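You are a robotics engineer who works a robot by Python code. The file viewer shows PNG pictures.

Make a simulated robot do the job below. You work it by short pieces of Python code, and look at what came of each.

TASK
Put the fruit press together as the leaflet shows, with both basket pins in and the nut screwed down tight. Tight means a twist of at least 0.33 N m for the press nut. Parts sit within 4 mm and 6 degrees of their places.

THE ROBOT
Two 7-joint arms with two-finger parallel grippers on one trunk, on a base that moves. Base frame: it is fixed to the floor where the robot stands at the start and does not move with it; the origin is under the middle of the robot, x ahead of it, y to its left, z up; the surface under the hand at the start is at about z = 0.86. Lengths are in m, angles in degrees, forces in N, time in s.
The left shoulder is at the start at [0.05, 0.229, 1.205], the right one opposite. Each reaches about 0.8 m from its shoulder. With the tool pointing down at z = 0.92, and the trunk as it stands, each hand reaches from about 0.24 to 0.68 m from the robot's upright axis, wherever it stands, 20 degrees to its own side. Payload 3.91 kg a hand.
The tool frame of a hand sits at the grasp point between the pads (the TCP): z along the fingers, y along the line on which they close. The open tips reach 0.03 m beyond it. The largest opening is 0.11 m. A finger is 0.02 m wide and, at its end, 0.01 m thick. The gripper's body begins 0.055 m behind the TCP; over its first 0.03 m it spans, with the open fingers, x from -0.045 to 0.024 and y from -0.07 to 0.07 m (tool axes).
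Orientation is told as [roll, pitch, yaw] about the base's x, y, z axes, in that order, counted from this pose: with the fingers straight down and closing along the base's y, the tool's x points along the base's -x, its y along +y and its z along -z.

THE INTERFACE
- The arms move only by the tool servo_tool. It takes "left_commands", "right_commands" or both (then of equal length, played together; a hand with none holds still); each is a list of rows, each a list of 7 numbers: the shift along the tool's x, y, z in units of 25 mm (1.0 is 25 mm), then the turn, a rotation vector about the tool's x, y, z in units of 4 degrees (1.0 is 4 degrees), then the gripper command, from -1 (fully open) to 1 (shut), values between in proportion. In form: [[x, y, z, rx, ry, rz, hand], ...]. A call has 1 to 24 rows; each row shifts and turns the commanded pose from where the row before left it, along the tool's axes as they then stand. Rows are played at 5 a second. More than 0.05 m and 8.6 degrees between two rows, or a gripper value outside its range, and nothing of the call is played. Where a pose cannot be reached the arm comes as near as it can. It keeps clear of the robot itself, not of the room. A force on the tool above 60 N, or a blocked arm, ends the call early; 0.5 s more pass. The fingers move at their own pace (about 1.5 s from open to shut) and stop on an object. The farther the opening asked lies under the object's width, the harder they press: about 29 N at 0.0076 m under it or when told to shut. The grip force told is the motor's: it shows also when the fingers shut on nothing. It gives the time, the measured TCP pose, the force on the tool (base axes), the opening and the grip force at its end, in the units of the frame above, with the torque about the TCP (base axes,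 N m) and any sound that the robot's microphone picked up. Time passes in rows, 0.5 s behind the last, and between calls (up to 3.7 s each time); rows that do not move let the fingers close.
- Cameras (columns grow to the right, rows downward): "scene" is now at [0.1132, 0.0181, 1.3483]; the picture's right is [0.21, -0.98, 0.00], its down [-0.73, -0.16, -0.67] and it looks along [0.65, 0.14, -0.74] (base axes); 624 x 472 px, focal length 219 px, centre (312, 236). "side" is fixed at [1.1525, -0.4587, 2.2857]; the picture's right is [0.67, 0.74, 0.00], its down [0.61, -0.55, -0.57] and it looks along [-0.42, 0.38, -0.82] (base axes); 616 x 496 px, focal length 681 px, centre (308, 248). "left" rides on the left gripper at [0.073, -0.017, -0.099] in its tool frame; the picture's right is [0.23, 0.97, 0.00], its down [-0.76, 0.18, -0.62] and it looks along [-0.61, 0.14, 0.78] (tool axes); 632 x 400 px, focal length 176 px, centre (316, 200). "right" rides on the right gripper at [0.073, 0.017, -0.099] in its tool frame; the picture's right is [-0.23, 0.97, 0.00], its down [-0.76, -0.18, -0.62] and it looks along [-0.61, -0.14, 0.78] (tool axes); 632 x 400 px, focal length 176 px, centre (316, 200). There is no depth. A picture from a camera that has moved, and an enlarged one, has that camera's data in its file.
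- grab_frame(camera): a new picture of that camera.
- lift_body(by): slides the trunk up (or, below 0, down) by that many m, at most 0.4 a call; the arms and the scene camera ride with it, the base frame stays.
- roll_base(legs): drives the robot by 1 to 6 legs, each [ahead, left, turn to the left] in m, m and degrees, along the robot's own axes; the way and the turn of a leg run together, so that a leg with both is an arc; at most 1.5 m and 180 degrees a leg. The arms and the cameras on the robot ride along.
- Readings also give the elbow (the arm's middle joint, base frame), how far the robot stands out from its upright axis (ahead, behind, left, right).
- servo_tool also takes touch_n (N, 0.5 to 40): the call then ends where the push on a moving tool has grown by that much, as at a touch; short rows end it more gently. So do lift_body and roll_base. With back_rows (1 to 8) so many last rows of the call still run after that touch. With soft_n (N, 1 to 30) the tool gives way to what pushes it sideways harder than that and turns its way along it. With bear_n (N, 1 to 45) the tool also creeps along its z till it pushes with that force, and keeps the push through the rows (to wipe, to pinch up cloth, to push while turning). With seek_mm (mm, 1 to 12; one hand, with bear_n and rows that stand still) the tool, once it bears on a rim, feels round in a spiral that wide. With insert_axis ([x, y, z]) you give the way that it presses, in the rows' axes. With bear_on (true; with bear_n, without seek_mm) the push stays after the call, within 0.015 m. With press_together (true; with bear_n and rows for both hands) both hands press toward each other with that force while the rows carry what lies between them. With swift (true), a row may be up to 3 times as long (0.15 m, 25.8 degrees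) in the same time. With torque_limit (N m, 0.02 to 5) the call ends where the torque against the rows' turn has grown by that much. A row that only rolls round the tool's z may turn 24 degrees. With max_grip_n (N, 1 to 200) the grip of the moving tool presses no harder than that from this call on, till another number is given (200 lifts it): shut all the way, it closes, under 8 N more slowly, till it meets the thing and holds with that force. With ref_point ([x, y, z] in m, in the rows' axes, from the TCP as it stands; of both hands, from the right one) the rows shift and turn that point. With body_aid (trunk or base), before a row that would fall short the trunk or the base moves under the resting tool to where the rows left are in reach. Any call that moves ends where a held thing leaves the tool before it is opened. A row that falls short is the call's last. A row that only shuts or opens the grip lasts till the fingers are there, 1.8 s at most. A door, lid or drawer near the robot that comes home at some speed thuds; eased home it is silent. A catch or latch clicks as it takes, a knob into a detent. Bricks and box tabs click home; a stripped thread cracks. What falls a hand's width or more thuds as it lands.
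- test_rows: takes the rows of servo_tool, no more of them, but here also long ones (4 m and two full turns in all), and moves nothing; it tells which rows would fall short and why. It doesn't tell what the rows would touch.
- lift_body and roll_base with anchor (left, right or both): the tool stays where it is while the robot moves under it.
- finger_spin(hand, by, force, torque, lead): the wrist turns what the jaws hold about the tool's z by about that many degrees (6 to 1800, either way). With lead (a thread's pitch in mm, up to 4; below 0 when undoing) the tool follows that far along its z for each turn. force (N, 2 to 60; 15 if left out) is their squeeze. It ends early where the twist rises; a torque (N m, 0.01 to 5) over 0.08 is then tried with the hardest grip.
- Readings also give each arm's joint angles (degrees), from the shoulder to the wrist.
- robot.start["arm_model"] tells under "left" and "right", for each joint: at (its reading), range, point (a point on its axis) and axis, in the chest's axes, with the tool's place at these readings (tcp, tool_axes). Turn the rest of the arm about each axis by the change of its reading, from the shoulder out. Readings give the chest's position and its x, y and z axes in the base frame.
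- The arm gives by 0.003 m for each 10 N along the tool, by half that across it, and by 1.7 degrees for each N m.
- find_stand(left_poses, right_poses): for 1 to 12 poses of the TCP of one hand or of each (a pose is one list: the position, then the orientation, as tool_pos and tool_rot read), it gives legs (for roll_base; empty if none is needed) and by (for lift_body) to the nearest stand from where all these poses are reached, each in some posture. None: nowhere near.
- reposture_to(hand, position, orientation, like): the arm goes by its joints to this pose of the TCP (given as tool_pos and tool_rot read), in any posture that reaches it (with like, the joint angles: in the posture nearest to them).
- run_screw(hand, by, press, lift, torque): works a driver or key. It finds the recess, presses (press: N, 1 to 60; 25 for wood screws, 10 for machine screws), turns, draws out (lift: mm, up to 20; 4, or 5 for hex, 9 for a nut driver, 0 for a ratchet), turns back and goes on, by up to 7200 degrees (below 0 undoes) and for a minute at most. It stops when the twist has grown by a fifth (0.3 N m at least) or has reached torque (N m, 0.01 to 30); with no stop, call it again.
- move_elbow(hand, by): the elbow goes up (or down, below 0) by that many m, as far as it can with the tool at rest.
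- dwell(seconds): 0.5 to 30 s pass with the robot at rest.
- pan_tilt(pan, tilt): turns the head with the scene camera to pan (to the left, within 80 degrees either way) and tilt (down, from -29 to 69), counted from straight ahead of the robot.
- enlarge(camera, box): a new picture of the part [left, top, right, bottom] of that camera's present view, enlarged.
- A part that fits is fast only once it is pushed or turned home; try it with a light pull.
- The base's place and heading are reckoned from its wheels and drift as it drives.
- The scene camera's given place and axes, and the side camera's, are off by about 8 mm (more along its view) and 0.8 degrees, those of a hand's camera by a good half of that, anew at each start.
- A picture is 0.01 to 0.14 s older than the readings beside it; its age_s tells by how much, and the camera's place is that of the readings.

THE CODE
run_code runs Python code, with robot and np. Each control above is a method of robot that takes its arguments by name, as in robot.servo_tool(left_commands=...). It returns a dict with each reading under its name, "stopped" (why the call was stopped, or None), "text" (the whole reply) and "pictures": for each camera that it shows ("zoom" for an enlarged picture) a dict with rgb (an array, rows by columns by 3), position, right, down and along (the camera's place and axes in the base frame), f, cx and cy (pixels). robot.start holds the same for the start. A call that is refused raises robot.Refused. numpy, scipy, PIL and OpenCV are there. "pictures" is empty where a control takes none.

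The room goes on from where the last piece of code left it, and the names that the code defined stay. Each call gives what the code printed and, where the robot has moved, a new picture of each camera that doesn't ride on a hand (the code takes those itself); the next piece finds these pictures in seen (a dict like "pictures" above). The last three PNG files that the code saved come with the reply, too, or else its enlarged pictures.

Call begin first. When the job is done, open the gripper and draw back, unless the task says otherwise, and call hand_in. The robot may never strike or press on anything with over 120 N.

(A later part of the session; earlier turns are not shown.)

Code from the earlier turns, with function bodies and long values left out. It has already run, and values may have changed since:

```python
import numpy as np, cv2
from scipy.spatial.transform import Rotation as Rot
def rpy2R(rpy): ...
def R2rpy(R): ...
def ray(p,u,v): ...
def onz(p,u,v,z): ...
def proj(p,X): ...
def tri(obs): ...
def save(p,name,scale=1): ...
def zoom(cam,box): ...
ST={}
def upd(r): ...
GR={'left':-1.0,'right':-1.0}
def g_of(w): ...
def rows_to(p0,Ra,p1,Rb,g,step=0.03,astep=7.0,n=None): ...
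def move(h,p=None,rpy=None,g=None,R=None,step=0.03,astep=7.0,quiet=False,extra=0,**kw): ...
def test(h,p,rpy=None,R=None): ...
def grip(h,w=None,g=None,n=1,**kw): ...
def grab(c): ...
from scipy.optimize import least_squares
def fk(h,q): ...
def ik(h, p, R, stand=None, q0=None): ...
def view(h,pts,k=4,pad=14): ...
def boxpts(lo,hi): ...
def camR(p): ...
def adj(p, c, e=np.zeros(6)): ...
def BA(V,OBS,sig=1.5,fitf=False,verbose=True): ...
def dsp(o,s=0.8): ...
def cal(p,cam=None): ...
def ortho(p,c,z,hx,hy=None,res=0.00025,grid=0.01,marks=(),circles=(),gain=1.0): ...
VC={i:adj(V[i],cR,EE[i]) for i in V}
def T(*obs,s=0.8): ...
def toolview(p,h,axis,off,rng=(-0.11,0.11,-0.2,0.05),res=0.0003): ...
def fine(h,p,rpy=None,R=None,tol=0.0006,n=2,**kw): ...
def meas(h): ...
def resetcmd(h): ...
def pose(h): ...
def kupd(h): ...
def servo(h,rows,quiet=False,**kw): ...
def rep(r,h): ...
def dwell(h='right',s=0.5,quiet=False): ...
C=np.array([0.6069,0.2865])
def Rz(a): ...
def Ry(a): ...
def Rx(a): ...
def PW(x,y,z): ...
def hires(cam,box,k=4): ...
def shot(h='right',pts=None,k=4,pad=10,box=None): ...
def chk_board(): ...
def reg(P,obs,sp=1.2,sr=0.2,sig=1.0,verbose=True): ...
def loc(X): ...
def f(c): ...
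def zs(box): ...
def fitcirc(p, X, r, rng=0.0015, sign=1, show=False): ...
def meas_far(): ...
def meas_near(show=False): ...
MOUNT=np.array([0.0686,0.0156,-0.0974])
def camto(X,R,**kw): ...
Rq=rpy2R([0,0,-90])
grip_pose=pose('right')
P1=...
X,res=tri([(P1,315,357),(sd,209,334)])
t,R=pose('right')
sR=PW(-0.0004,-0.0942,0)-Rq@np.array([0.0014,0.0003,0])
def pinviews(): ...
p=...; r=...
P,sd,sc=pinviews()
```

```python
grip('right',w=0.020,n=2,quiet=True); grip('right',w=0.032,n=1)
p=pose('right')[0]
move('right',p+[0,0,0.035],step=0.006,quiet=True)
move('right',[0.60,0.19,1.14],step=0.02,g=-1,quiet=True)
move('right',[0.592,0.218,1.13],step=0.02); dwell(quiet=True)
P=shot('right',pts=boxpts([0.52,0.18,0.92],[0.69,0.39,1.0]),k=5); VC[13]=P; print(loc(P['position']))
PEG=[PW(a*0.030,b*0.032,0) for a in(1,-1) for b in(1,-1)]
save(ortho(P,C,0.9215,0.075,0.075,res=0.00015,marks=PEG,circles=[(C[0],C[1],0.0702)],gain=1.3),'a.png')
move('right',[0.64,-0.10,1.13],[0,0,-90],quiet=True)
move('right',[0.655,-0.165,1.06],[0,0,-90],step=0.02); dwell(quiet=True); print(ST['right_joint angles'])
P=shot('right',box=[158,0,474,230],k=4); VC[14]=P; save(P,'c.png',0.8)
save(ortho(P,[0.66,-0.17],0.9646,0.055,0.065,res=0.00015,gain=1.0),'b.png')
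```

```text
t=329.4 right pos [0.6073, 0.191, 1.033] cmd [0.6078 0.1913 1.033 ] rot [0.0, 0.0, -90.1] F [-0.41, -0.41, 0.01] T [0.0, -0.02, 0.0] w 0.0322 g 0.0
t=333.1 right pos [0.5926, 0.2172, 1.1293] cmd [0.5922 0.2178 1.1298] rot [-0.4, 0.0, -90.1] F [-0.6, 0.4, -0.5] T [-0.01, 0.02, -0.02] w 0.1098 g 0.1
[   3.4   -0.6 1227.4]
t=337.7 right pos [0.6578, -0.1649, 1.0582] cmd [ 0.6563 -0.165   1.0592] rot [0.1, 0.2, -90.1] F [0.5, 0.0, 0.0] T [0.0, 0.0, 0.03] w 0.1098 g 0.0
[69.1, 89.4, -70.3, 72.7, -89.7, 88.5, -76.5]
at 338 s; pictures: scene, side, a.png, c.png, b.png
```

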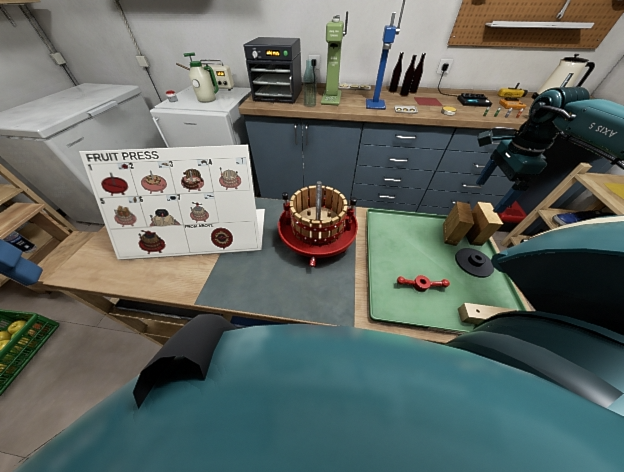

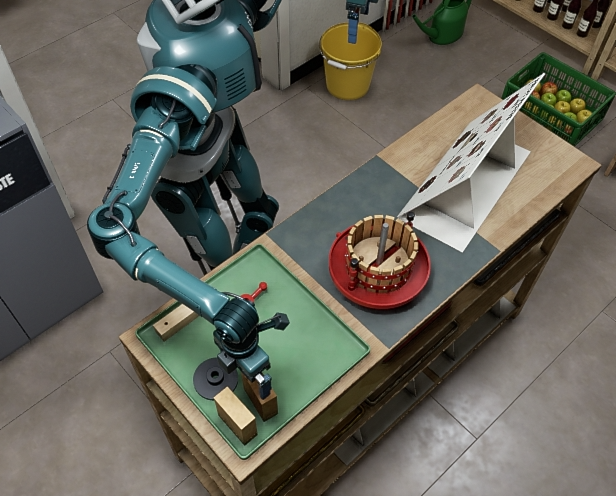

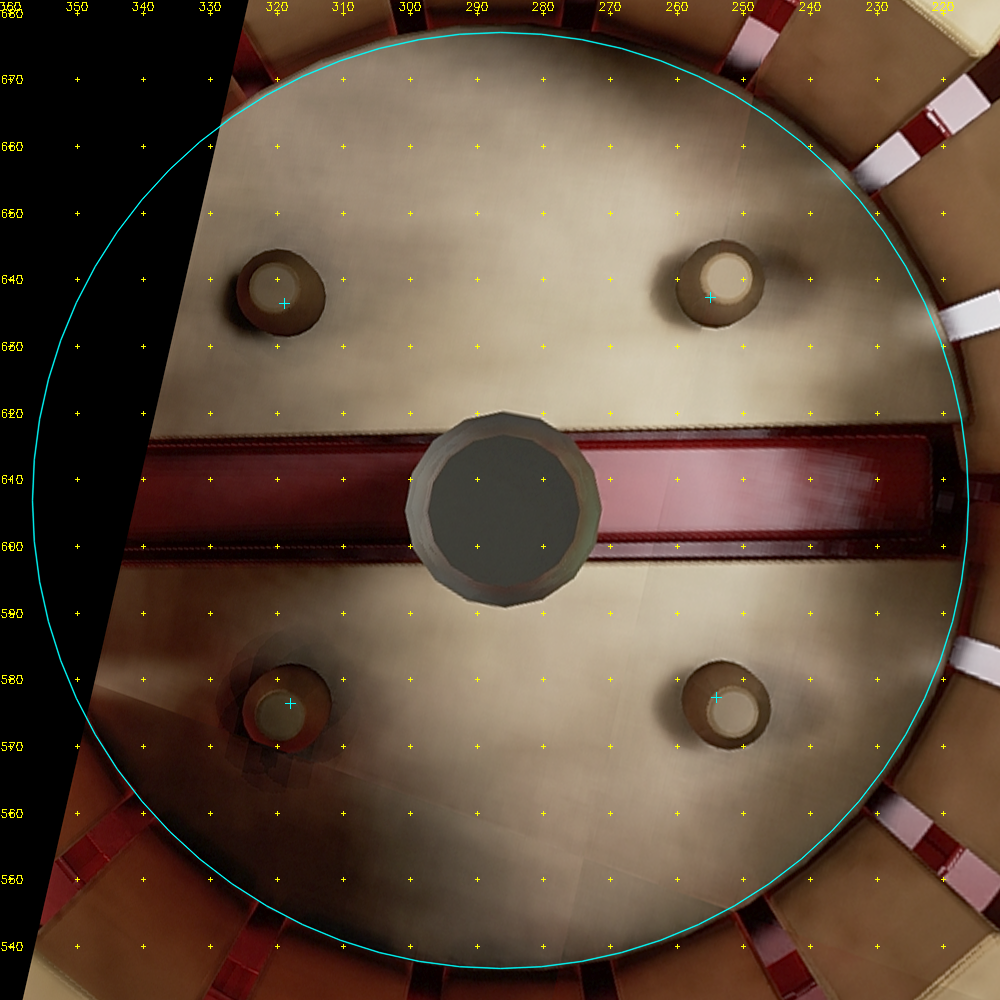

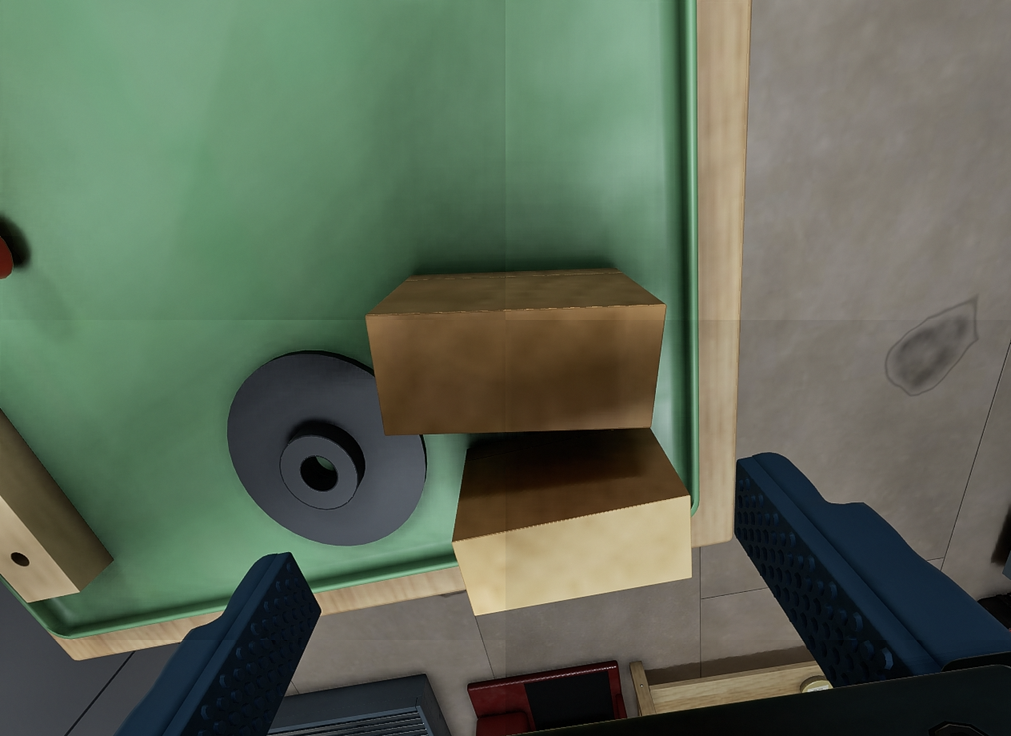

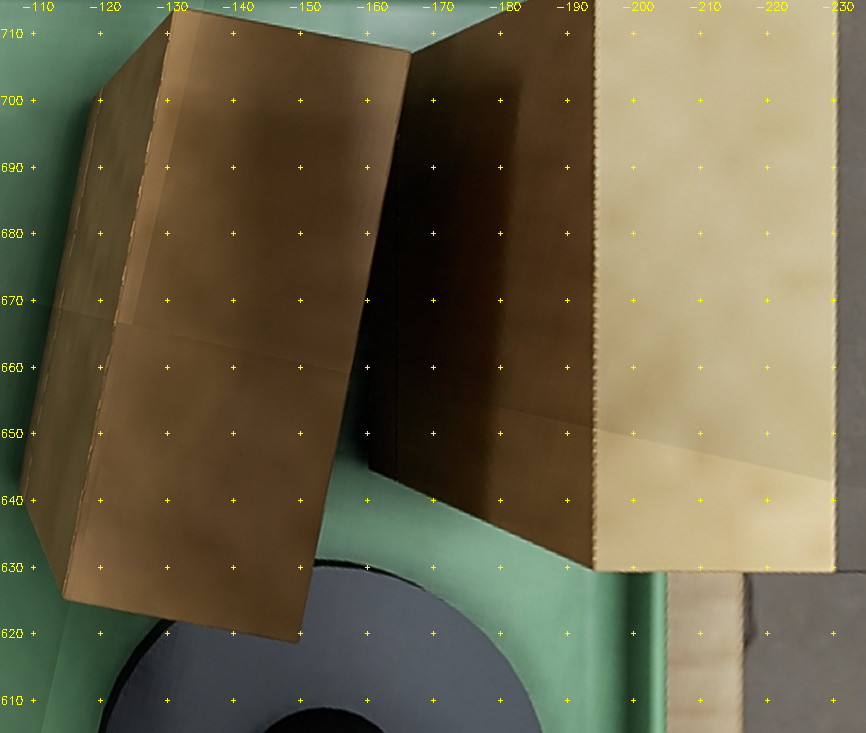

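```python
Rk=rpy2R([0,0,-100.8]); bc=np.array([0.6655,-0.1405])
move('right',np.r_[bc,1.02],R=Rk,step=0.015); dwell(quiet=True)
P=shot('right',box=[200,60,440,230],k=4)
a=ortho(P,bc,0.9646,0.055,0.035,res=0.00015,marks=[bc+(Rz(-10.8)@[sx*0.045,sy*0.018,0])[:2] for sx in(1,-1) for sy in(1,-1)],gain=1.3)
move('right',np.r_[bc,0.9776],R=Rk,step=0.005,touch_n=4)
P=shot('right',box=[200,60,440,230],k=4)
b=ortho(P,bc,0.9646,0.055,0.035,res=0.00015,marks=[bc+(Rz(-10.8)@[sx*0.045,sy*0.018,0])[:2] for sx in(1,-1) for sy in(1,-1)],gain=1.3)
save(np.hstack([a,b]),'a.png')
```

```text
t=339.5 right pos [0.6678, -0.1403, 1.0194] cmd [ 0.6663 -0.1404  1.0198] rot [0.0, 0.1, -100.4] F [0.4, 0.0, 0.0] T [0.01, -0.02, -0.02] w 0.1098 g 0.1
t=342.3 right pos [0.6637, -0.1414, 0.9779] cmd [ 0.665  -0.1407  0.9777] rot [0.1, 0.1, -100.9] F [0.7, 0.0, -0.6] T [0.04, 0.02, -0.01] w 0.1098 g 0.1
at 342 s; pictures: scene, side, a.png
```

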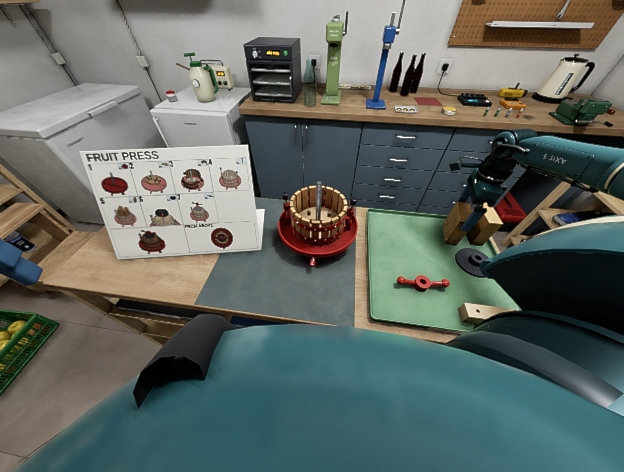

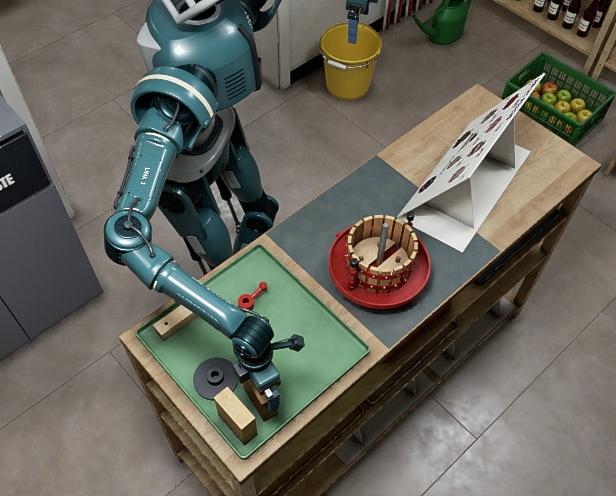

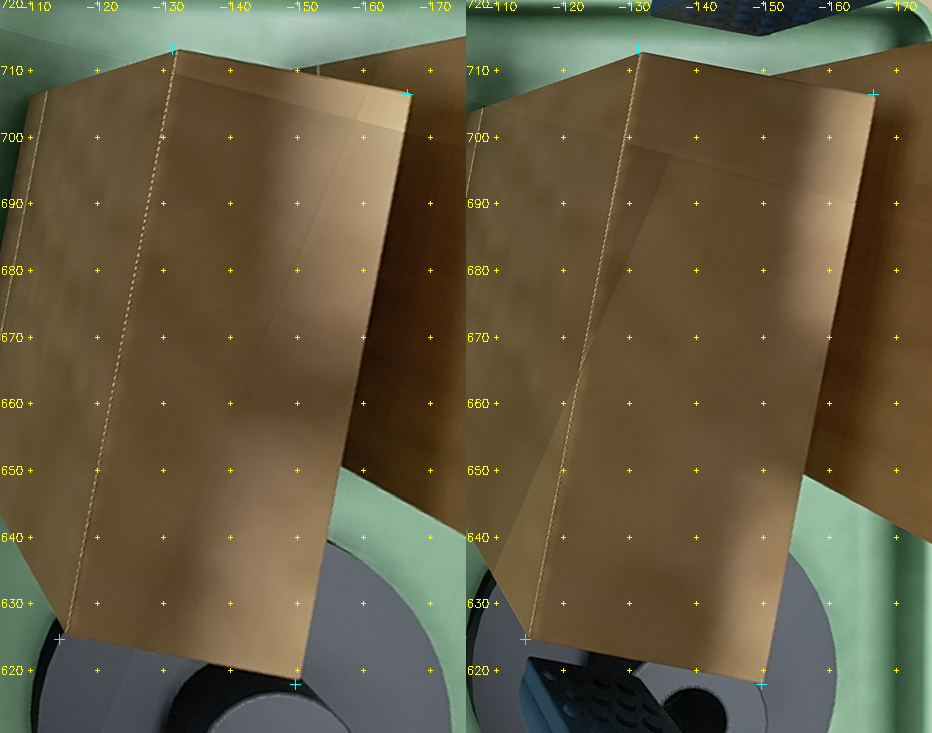

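```python
grip('right',g=1); dwell()
grip_pose=pose('right'); P0=shot('right',box=[200,60,440,230],k=4)
assert 0.085<ST['right_width']<0.093
move('right',grip_pose[0]+[0,0,0.02],step=0.005); dwell()
P1=shot('right',box=[200,60,440,230],k=4); save(np.hstack([P0['rgb'],P1['rgb']]),'a.png',0.8)
```

```text
t=343.4 right pos [0.6652, -0.1404, 0.9787] cmd [ 0.665  -0.1407  0.9777] rot [0.1, 0.1, -100.9] F [0.16, 0.19, 0.16] T [0.02, 0.04, 0.02] w 0.0892 g 28.5
t=343.9 right pos [0.6652, -0.1404, 0.9787] cmd [ 0.665  -0.1407  0.9777] rot [0.1, 0.1, -100.9] F [0.14, 0.48, -0.22] T [0.0, 0.01, -0.03] w 0.0892 g 29.0
t=345.1 right pos [0.6645, -0.1401, 0.9985] cmd [ 0.6649 -0.1406  0.9979] rot [0.1, 0.1, -100.9] F [0.0, -0.1, -1.7] T [0.06, 0.02, 0.0] w 0.0892 g 28.6
t=345.6 right pos [0.6646, -0.1402, 0.9984] cmd [ 0.6649 -0.1406  0.9979] rot [0.1, 0.1, -100.9] F [-0.14, -0.11, -1.99] T [0.0, -0.05, -0.03] w 0.0892 g 27.8
at 346 s; pictures: scene, side, a.png
```

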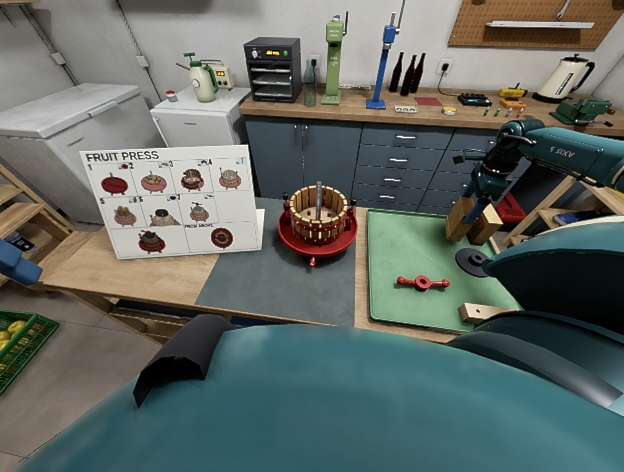

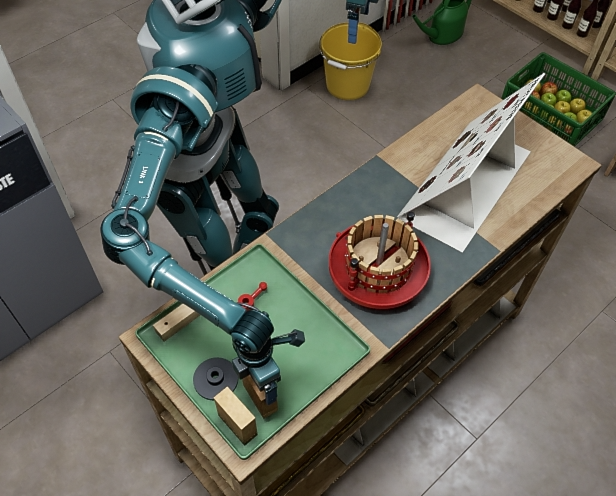

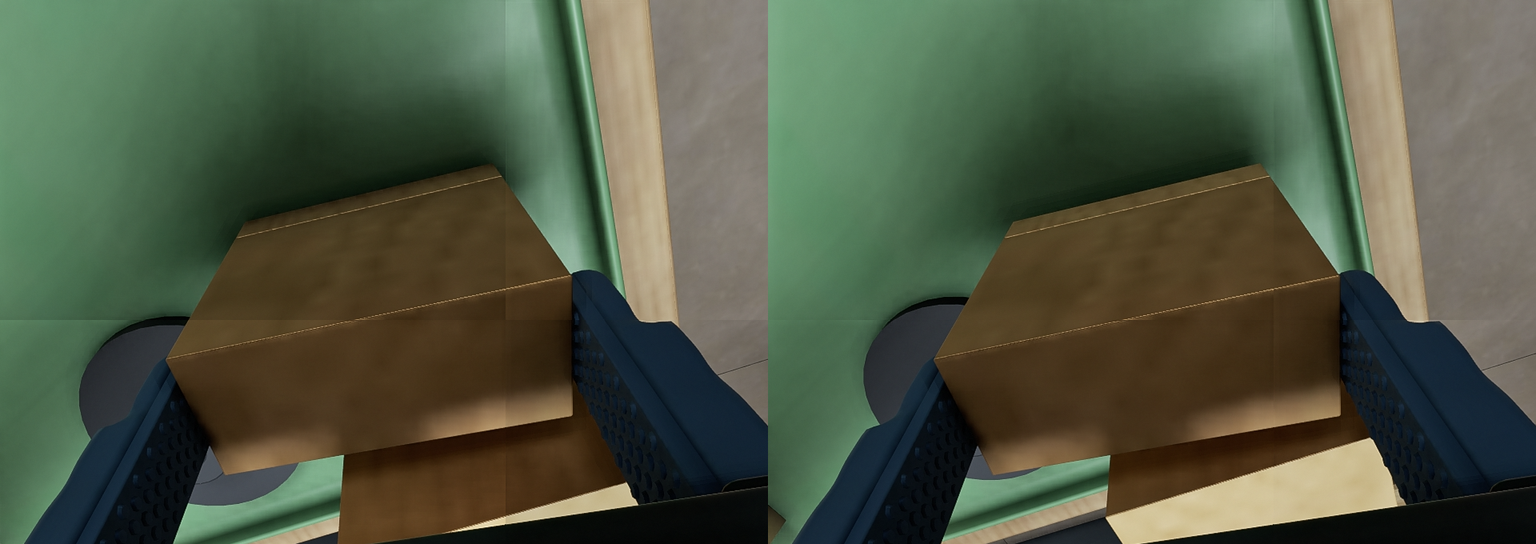

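```python
def blockpose(P,uvs,s=0.8):
    # corners in block frame (tool-like axes): x toward camera, y along length, z down
    X=np.array([[.018,-.045,0],[.018,.045,0],[-.018,.045,0],[-.018,-.045,0],[.018,-.045,.0986],[.018,.045,.0986]])
    U=(np.array(uvs,float)+0.5)/s-0.5
    Rc=camR(P); Rm=Rot.from_rotvec([-27.48,-34.89,98.03],degrees=True).as_matrix()
    q=dict(P); q['position']=MOUNT; q['right'],q['down'],q['along']=Rm.T
    f=lambda v:(proj(q,X@Rot.from_rotvec(v[3:6],degrees=True).as_matrix().T+v[:3]/1000)-U).ravel()
    s_=least_squares(f,[0,0,13,0,0,0]); v=s_.x
    print('top centre',v[:3].round(2),'rot',v[3:].round(2),'res',np.abs(s_.fun).max().round(1))
    return v[:3]/1000+Rot.from_rotvec(v[3:6],degrees=True).apply([0,0,0.0986]),v[3:]
bb,br=blockpose(P1,[(166,358),(571,275),(572,415),(226,474),(246,221),(495,164)]); print(bb)
Rp=rpy2R([0,0,-90+0.7])
move('right',[0.665,-0.14,1.15],step=0.02,quiet=True)
move('right',[0.52,0.10,1.15],R=Rp,step=0.025,quiet=True)
move('right',[0.51,0.328,1.155],R=Rp,step=0.025,quiet=True)
move('right',[0.606,0.328,1.155],R=Rp,step=0.015); dwell(quiet=True); print(ST['right_joint angles'])
P=shot('right',box=[158,40,474,230],k=4); save(P,'a.png')
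sd=zs([335,180,455,300]); save(sd,'b.png')
```

```text
top centre [-2.04  0.24 14.87] rot [-0.32 -0.15 -0.14] res 1.3
[-0.0023  0.0008  0.1135]
t=355.0 right pos [0.6062, 0.3269, 1.1558] cmd [0.6061 0.3275 1.1553] rot [0.4, 0.2, -89.2] F [-1.8, -0.1, -2.0] T [0.01, 0.01, 0.0] w 0.0892 g 29.1
[96.0, 31.5, -83.1, 72.9, -88.2, 100.9, -18.8]
at 355 s; pictures: scene, side, a.png, b.png
```

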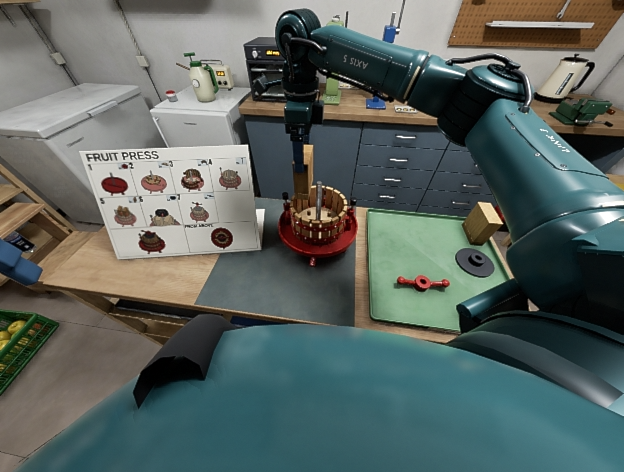

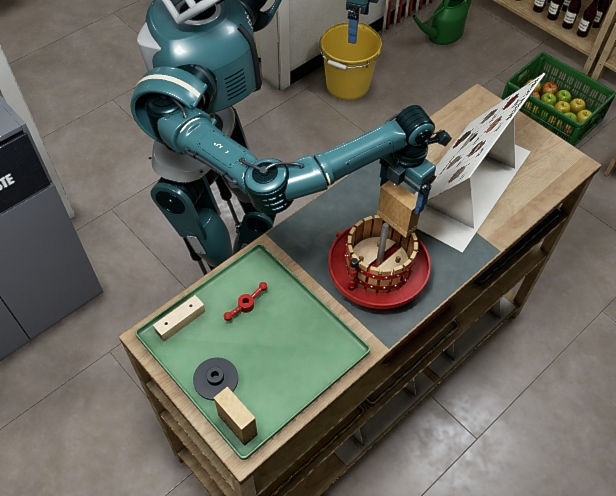

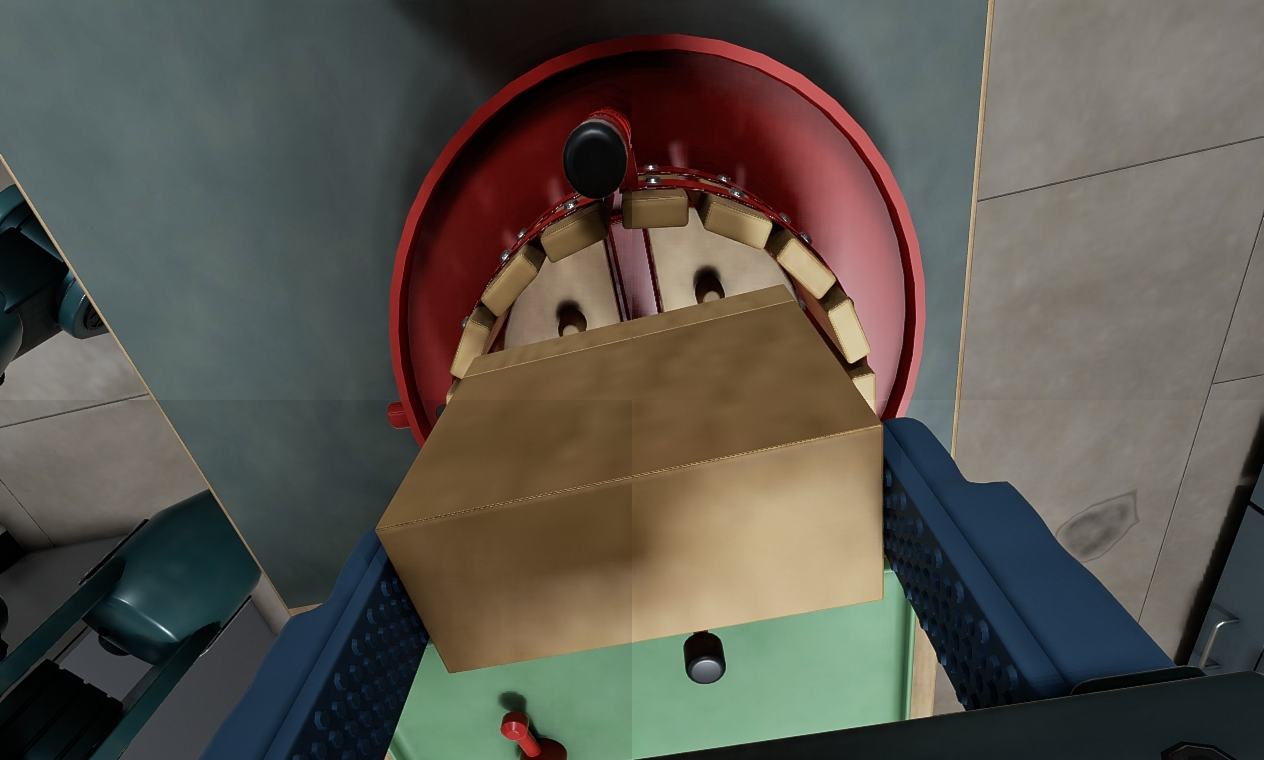

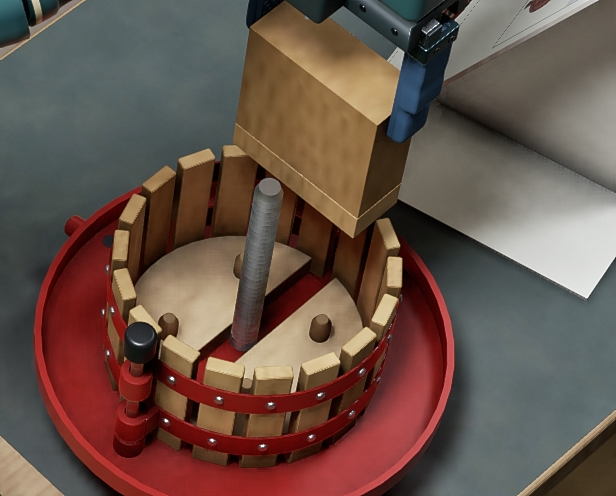

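```python
tb=np.array([0.6057,0.3199])
move('right',np.r_[tb,1.135],R=Rp,step=0.005,quiet=True)
r=move('right',np.r_[tb,1.0515],R=Rp,step=0.004,touch_n=3); dwell()
P=shot('right',box=[158,0,474,230],k=4); save(P,'a.png')
sd=zs([340,200,443,283]); save(sd,'b.png',1.5)
```

```text
t=361.8 right pos [0.6043, 0.3198, 1.0518] cmd [0.6053 0.3199 1.0516] rot [0.1, -0.2, -89.4] F [-0.5, 0.1, -2.4] T [0.04, 0.01, -0.03] w 0.0892 g 29.2
t=362.3 right pos [0.6044, 0.3198, 1.052] cmd [0.6053 0.3199 1.0516] rot [0.1, -0.2, -89.4] F [-0.11, 0.27, -2.31] T [0.01, 0.01, 0.01] w 0.0892 g 28.8
at 362 s; pictures: scene, side, a.png, b.png
```

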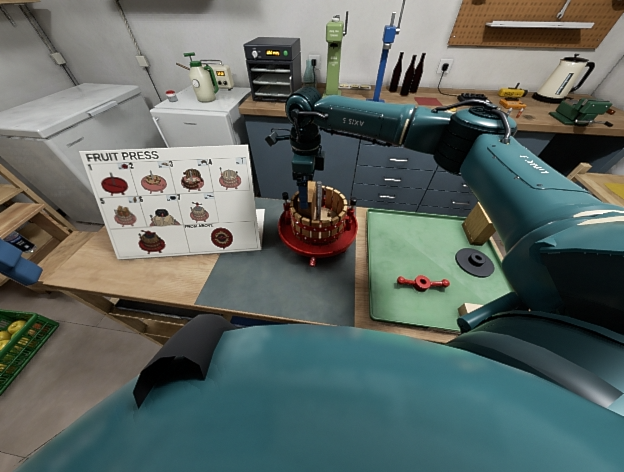

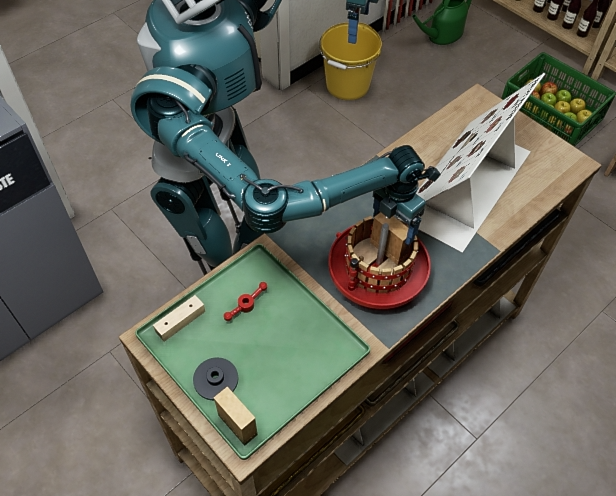

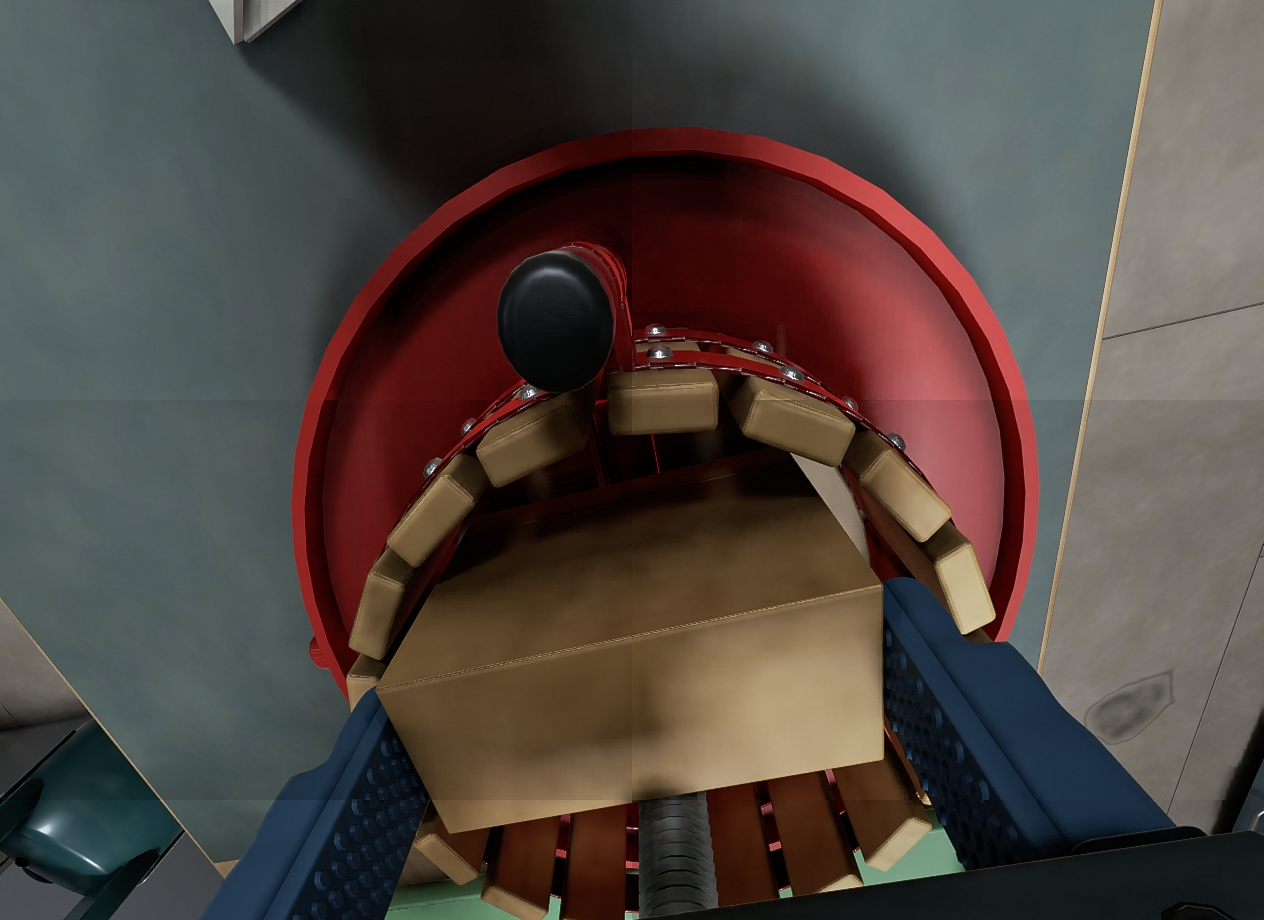

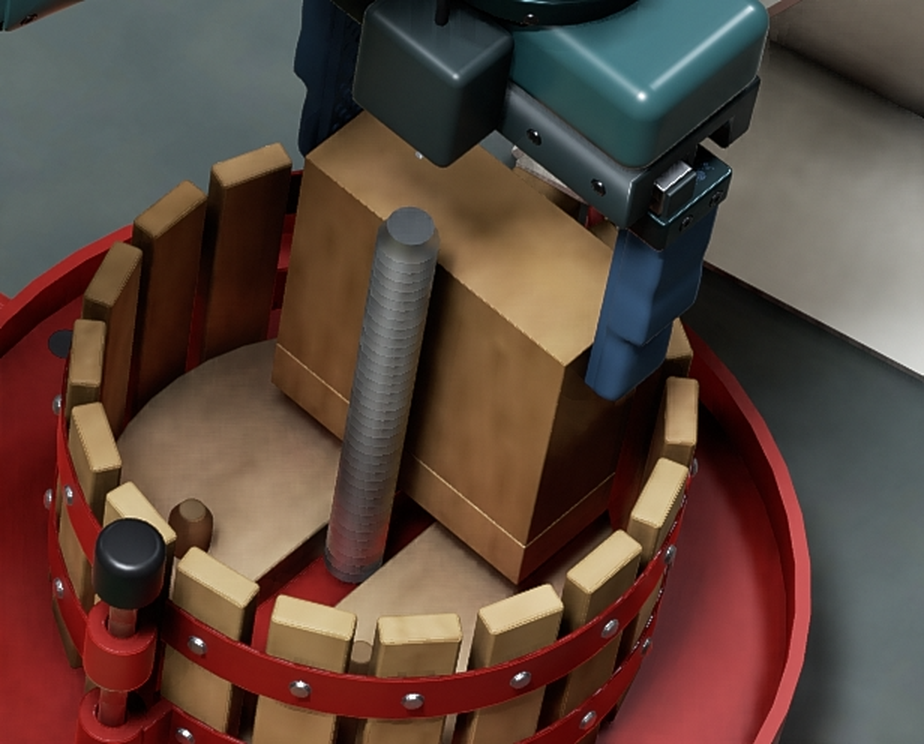

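```python
zt=1.0516-0.9777+0.9646; zb=zt-0.0986
def S(u,v,z,s=1.5): return onz(sd,(u+0.5)/s-0.5,(v+0.5)/s-0.5,z)
a=S(272,381,zb);b=S(517,585,zb);c=S(305,157,zt);d=S(564,365,zt)
print(a,b,c,d); print('bottom centre',(a+b)/2+[0,0.018,0],'top',(c+d)/2+[0,0.018,0],np.linalg.norm(a-b),np.degrees(np.arctan2(*(b-a)[[1,0]])))
print('spin',S(409,225,1.0665),'peg tops',S(194,508,0.9365),S(361,652,0.9365))
```

```text
[0.5614 0.299  0.9399] [0.651  0.2999 0.9399] [0.561  0.2996 1.0385] [0.6503 0.3009 1.0385]
bottom centre [0.6062 0.3175 0.9399] top [0.6057 0.3183 1.0385] 0.08957068812097381 0.6040348050559411
spin [0.6065 0.2865 1.0665] peg tops [0.575  0.2559 0.9365] [0.6367 0.2561 0.9365]
at 362 s; pictures: none, as the robot has not moved
```

```python
p=pose('right')[0]
move('right',p+[0.0002,0.0012,-0.001],step=0.002,quiet=True)
p=pose('right')[0]
r=move('right',[p[0],p[1],1.029],step=0.0012,touch_n=5); dwell()
sd=zs([340,200,443,283]); save(sd,'b.png',1.5)
```

```text
t=366.8 right pos [0.6054, 0.3187, 1.0371] cmd [0.6053 0.3211 1.0371] rot [0.1, -0.2, -89.4] F [-0.1, -0.5, -1.8] T [0.0, -0.01, -0.01] w 0.0892 g 28.7
   * stopped in row 17 (right hand) : the force on the tool changed by as much as was asked; the commanded pose now lies on the row's line, as far along as the tool got
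t=367.3 right pos [0.6056, 0.3188, 1.0371] cmd [0.6053 0.3211 1.0371] rot [0.1, -0.2, -89.4] F [0.4, -0.06, -1.55] T [-0.02, 0.0, -0.04] w 0.0892 g 28.7
at 367 s; pictures: scene, side, b.png
```

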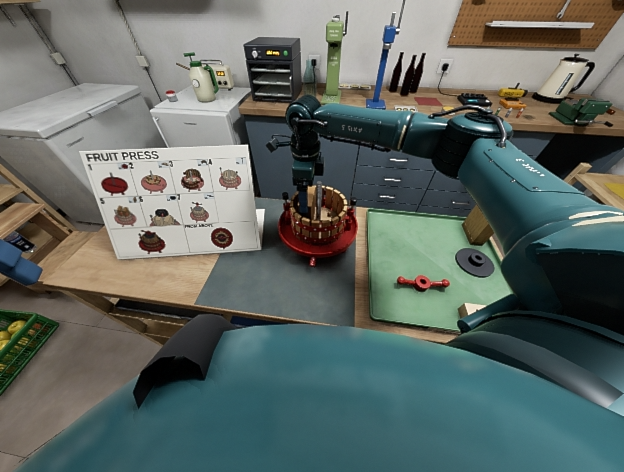

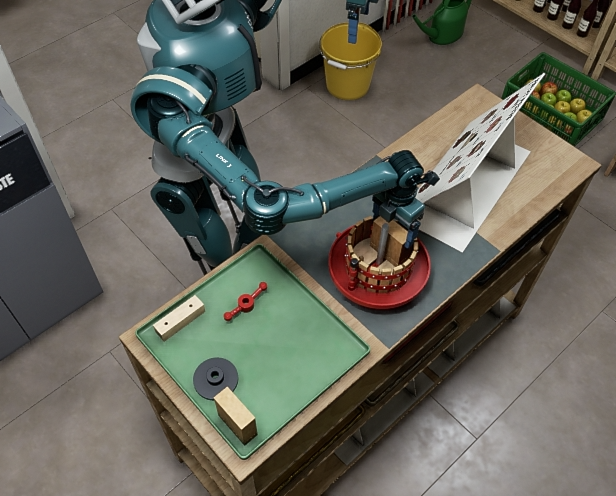

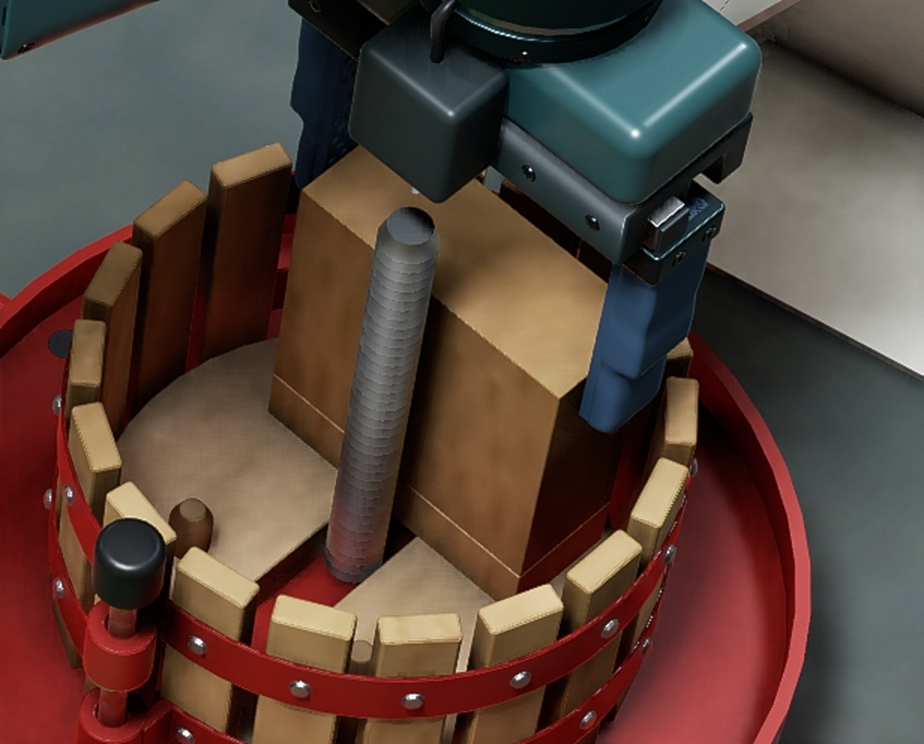

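```python
g=GR['right']
for i in range(4):
    r=servo('right',[[0,0,0.04,0,0,0,g]]+[[0,0,0,0,0,0,g]]*3)
    if r['right_mean force'][2]>6: break
sd=zs([340,200,443,283]); save(sd,'b.png',1.5)
P=shot('right',box=[158,0,474,230],k=4); save(P,'a.png',0.7)
```

```text
t=368.1 right pos [0.6055, 0.3189, 1.037] cmd [0.6054 0.3203 1.0364] rot [0.2, -0.2, -89.4] F [-0.49, -0.58, -0.54] T [0.0, -0.05, 0.0] w 0.0892 g 28.7
t=369.0 right pos [0.6054, 0.3188, 1.037] cmd [0.6054 0.3199 1.0358] rot [0.2, -0.1, -89.4] F [-0.05, -0.55, 1.78] T [0.03, -0.04, 0.01] w 0.0892 g 29.0
t=369.9 right pos [0.6053, 0.3187, 1.0369] cmd [0.6054 0.3199 1.0348] rot [0.2, -0.1, -89.4] F [-0.49, -0.87, 4.12] T [0.03, -0.09, -0.01] w 0.0892 g 28.8
t=370.9 right pos [0.6052, 0.3187, 1.0369] cmd [0.6054 0.3199 1.0338] rot [0.2, -0.1, -89.4] F [-0.37, -0.93, 5.57] T [0.02, 0.05, 0.03] w 0.0892 g 29.0
at 371 s; pictures: scene, side, b.png, a.png
```

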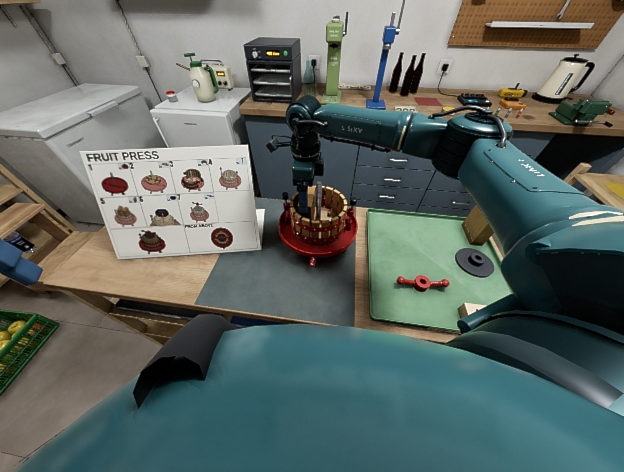

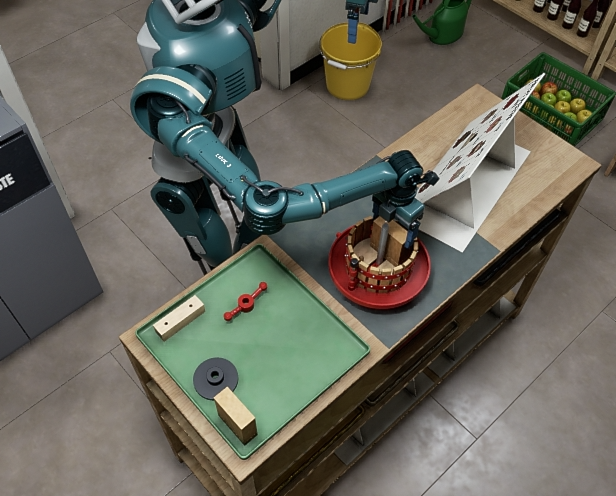

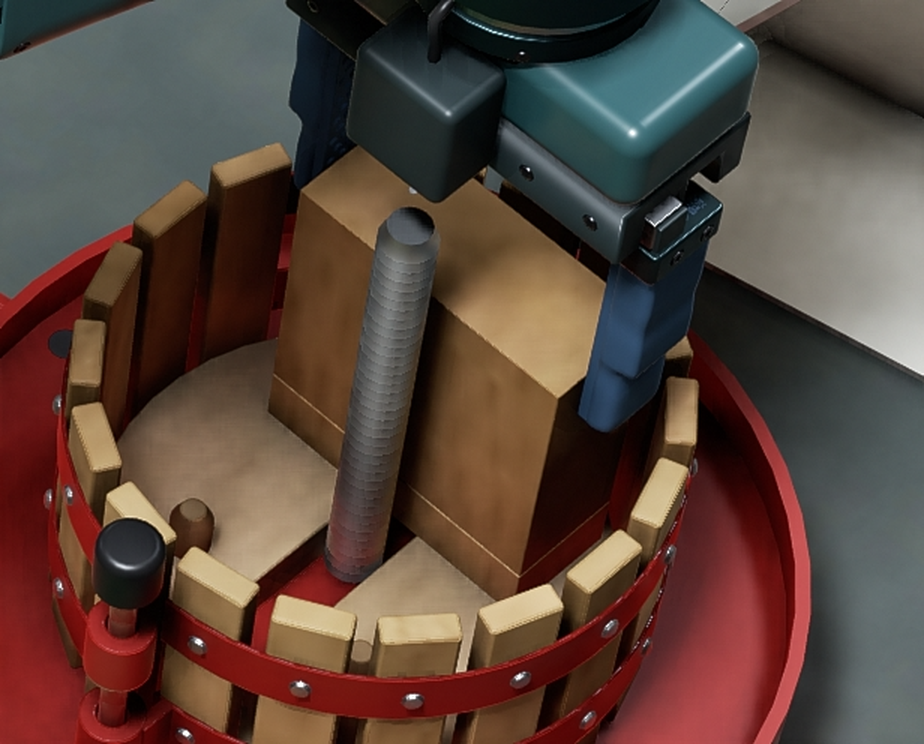

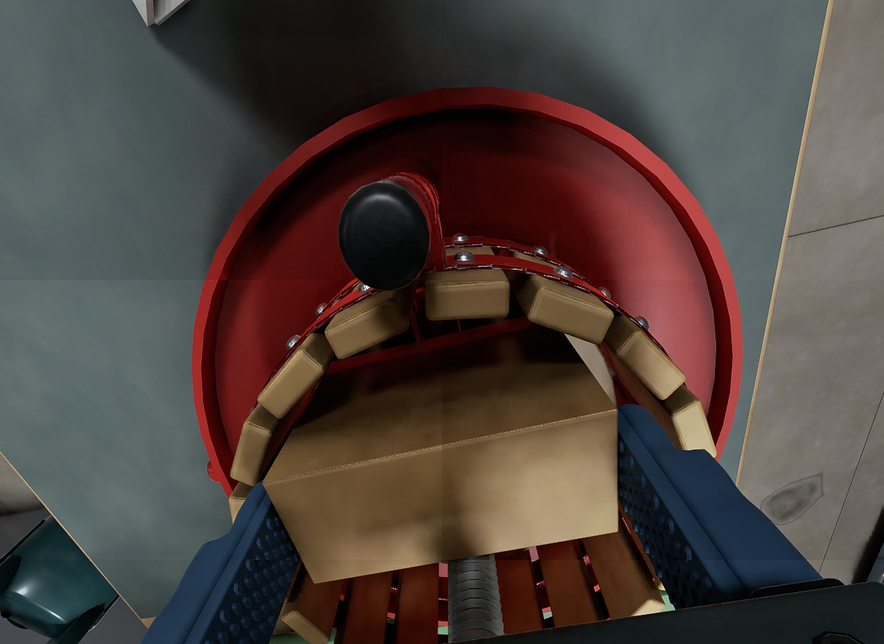

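```python
servo('right',[[0,0,-0.1,0,0,0,g]],quiet=True)
grip('right',w=0.094,n=2,quiet=True); grip('right',w=0.104,n=1)
p=pose('right')[0]
move('right',p+[0,0,0.035],step=0.006,quiet=True)
move('right',[p[0],p[1]+0.005,1.13],step=0.015,quiet=True,g=-1)
sd=zs([340,200,443,283]); save(sd,'b.png',1.5)
Rk=rpy2R([0,0,-90.1]); bc=np.array([0.6737,-0.2118])
move('right',[0.62,0.0,1.13],R=Rk,quiet=True)
move('right',np.r_[bc,1.08],R=Rk,quiet=True)
move('right',np.r_[bc,1.015],R=Rk,step=0.015); dwell(quiet=True); print(ST['right_joint angles'])
P=shot('right',box=[200,60,440,230],k=4)
a=ortho(P,bc,0.9646,0.055,0.035,res=0.00015,marks=[bc+(Rz(-0.1)@[sx*0.045,sy*0.018,0])[:2] for sx in(1,-1) for sy in(1,-1)],gain=1.3); save(a,'a.png')
```

```text
t=373.4 right pos [0.6056, 0.3187, 1.0373] cmd [0.6054 0.3197 1.0365] rot [0.1, -0.2, -89.4] F [0.02, -0.13, 0.02] T [-0.03, -0.01, 0.01] w 0.1034 g 0.0
t=383.1 right pos [0.6758, -0.2109, 1.0144] cmd [ 0.6745 -0.2114  1.0148] rot [0.0, 0.0, -90.3] F [-0.3, -0.1, 1.2] T [-0.04, -0.01, 0.01] w 0.1098 g 0.0
[73.2, 85.3, -82.1, 57.9, -86.5, 81.7, -87.6]
at 384 s; pictures: scene, side, b.png, a.png
```

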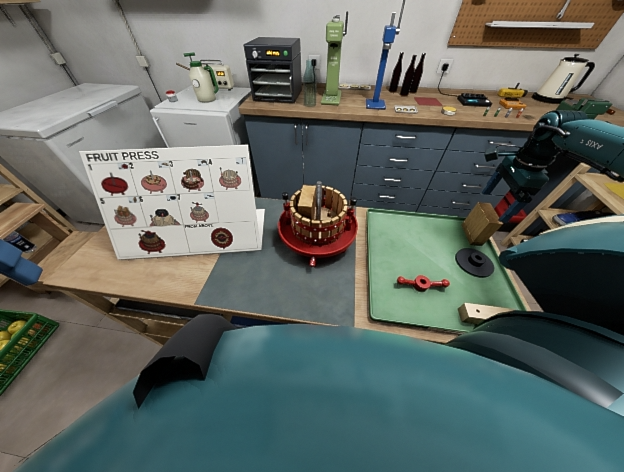

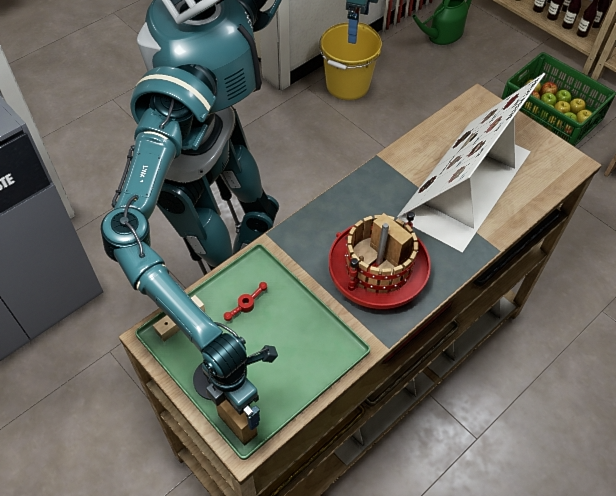

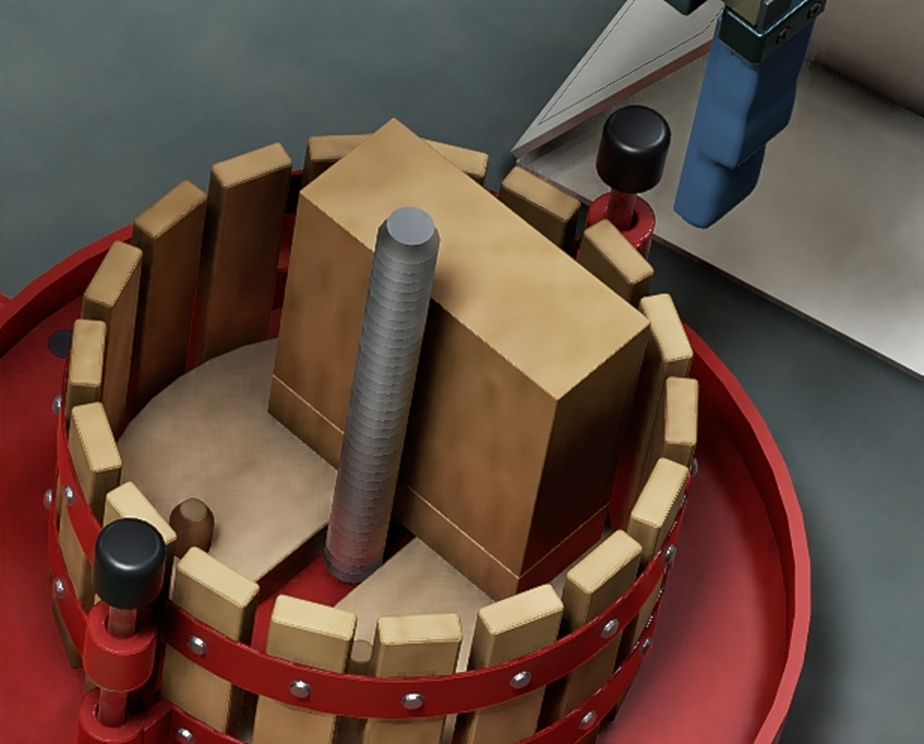

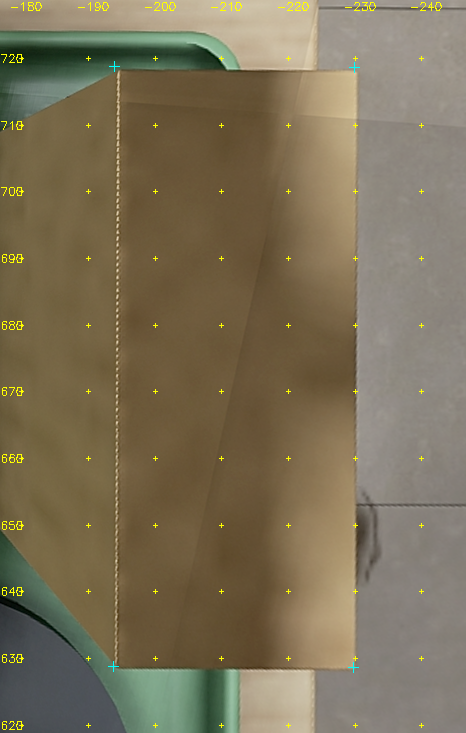

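```python
Rk=rpy2R([0,0,-90.2])
move('right',[0.6734,-0.2121,0.9776],R=Rk,step=0.005,touch_n=4,quiet=True)
grip('right',g=1); dwell()
grip_pose=pose('right')
assert 0.085<ST['right_width']<0.093
move('right',grip_pose[0]+[0,0,0.02],step=0.005); dwell(quiet=True)
P1=shot('right',box=[200,60,440,230],k=4); save(P1,'a.png',0.8)
Rp=rpy2R([0,0,-90+0.75])
move('right',[0.673,-0.21,1.155],step=0.02,quiet=True)
move('right',[0.62,0.10,1.16],R=Rp,step=0.025,quiet=True)
move('right',[0.607,0.245,1.16],R=Rp,step=0.015,quiet=True)
tb=np.array([0.6067,0.2549])
move('right',np.r_[tb,1.135],R=Rp,step=0.005,quiet=True)
r=move('right',np.r_[tb,1.0555],R=Rp,step=0.004,touch_n=3); dwell()
P=shot('right',box=[158,0,474,230],k=4); save(P,'c.png',0.8)
sd=zs([330,205,433,288]); save(sd,'b.png',1.5)
```

```text
t=386.8 right pos [0.6742, -0.214, 0.9781] cmd [ 0.6738 -0.2127  0.9777] rot [0.1, -0.1, -90.1] F [0.21, 0.16, 0.18] T [-0.03, -0.02, -0.01] w 0.0893 g 29.0
t=387.3 right pos [0.6742, -0.214, 0.9781] cmd [ 0.6738 -0.2127  0.9777] rot [0.1, -0.1, -90.1] F [0.31, 0.46, 0.06] T [-0.05, 0.08, 0.0] w 0.0893 g 29.2
t=388.5 right pos [0.6741, -0.2119, 0.9977] cmd [ 0.6738 -0.2125  0.9977] rot [0.1, -0.1, -90.1] F [-0.7, 0.6, -1.8] T [0.02, 0.03, 0.01] w 0.0893 g 28.9
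t=403.0 right pos [0.6077, 0.2557, 1.0558] cmd [0.6067 0.2549 1.0555] rot [0.1, -0.4, -89.3] F [-0.4, -0.1, -3.3] T [-0.01, -0.02, 0.0] w 0.0893 g 29.0
t=403.5 right pos [0.6075, 0.2558, 1.0558] cmd [0.6067 0.2549 1.0555] rot [0.1, -0.4, -89.3] F [0.31, -0.11, -2.38] T [0.03, 0.02, 0.02] w 0.0893 g 29.1
at 403 s; pictures: scene, side, a.png, c.png, b.png
```

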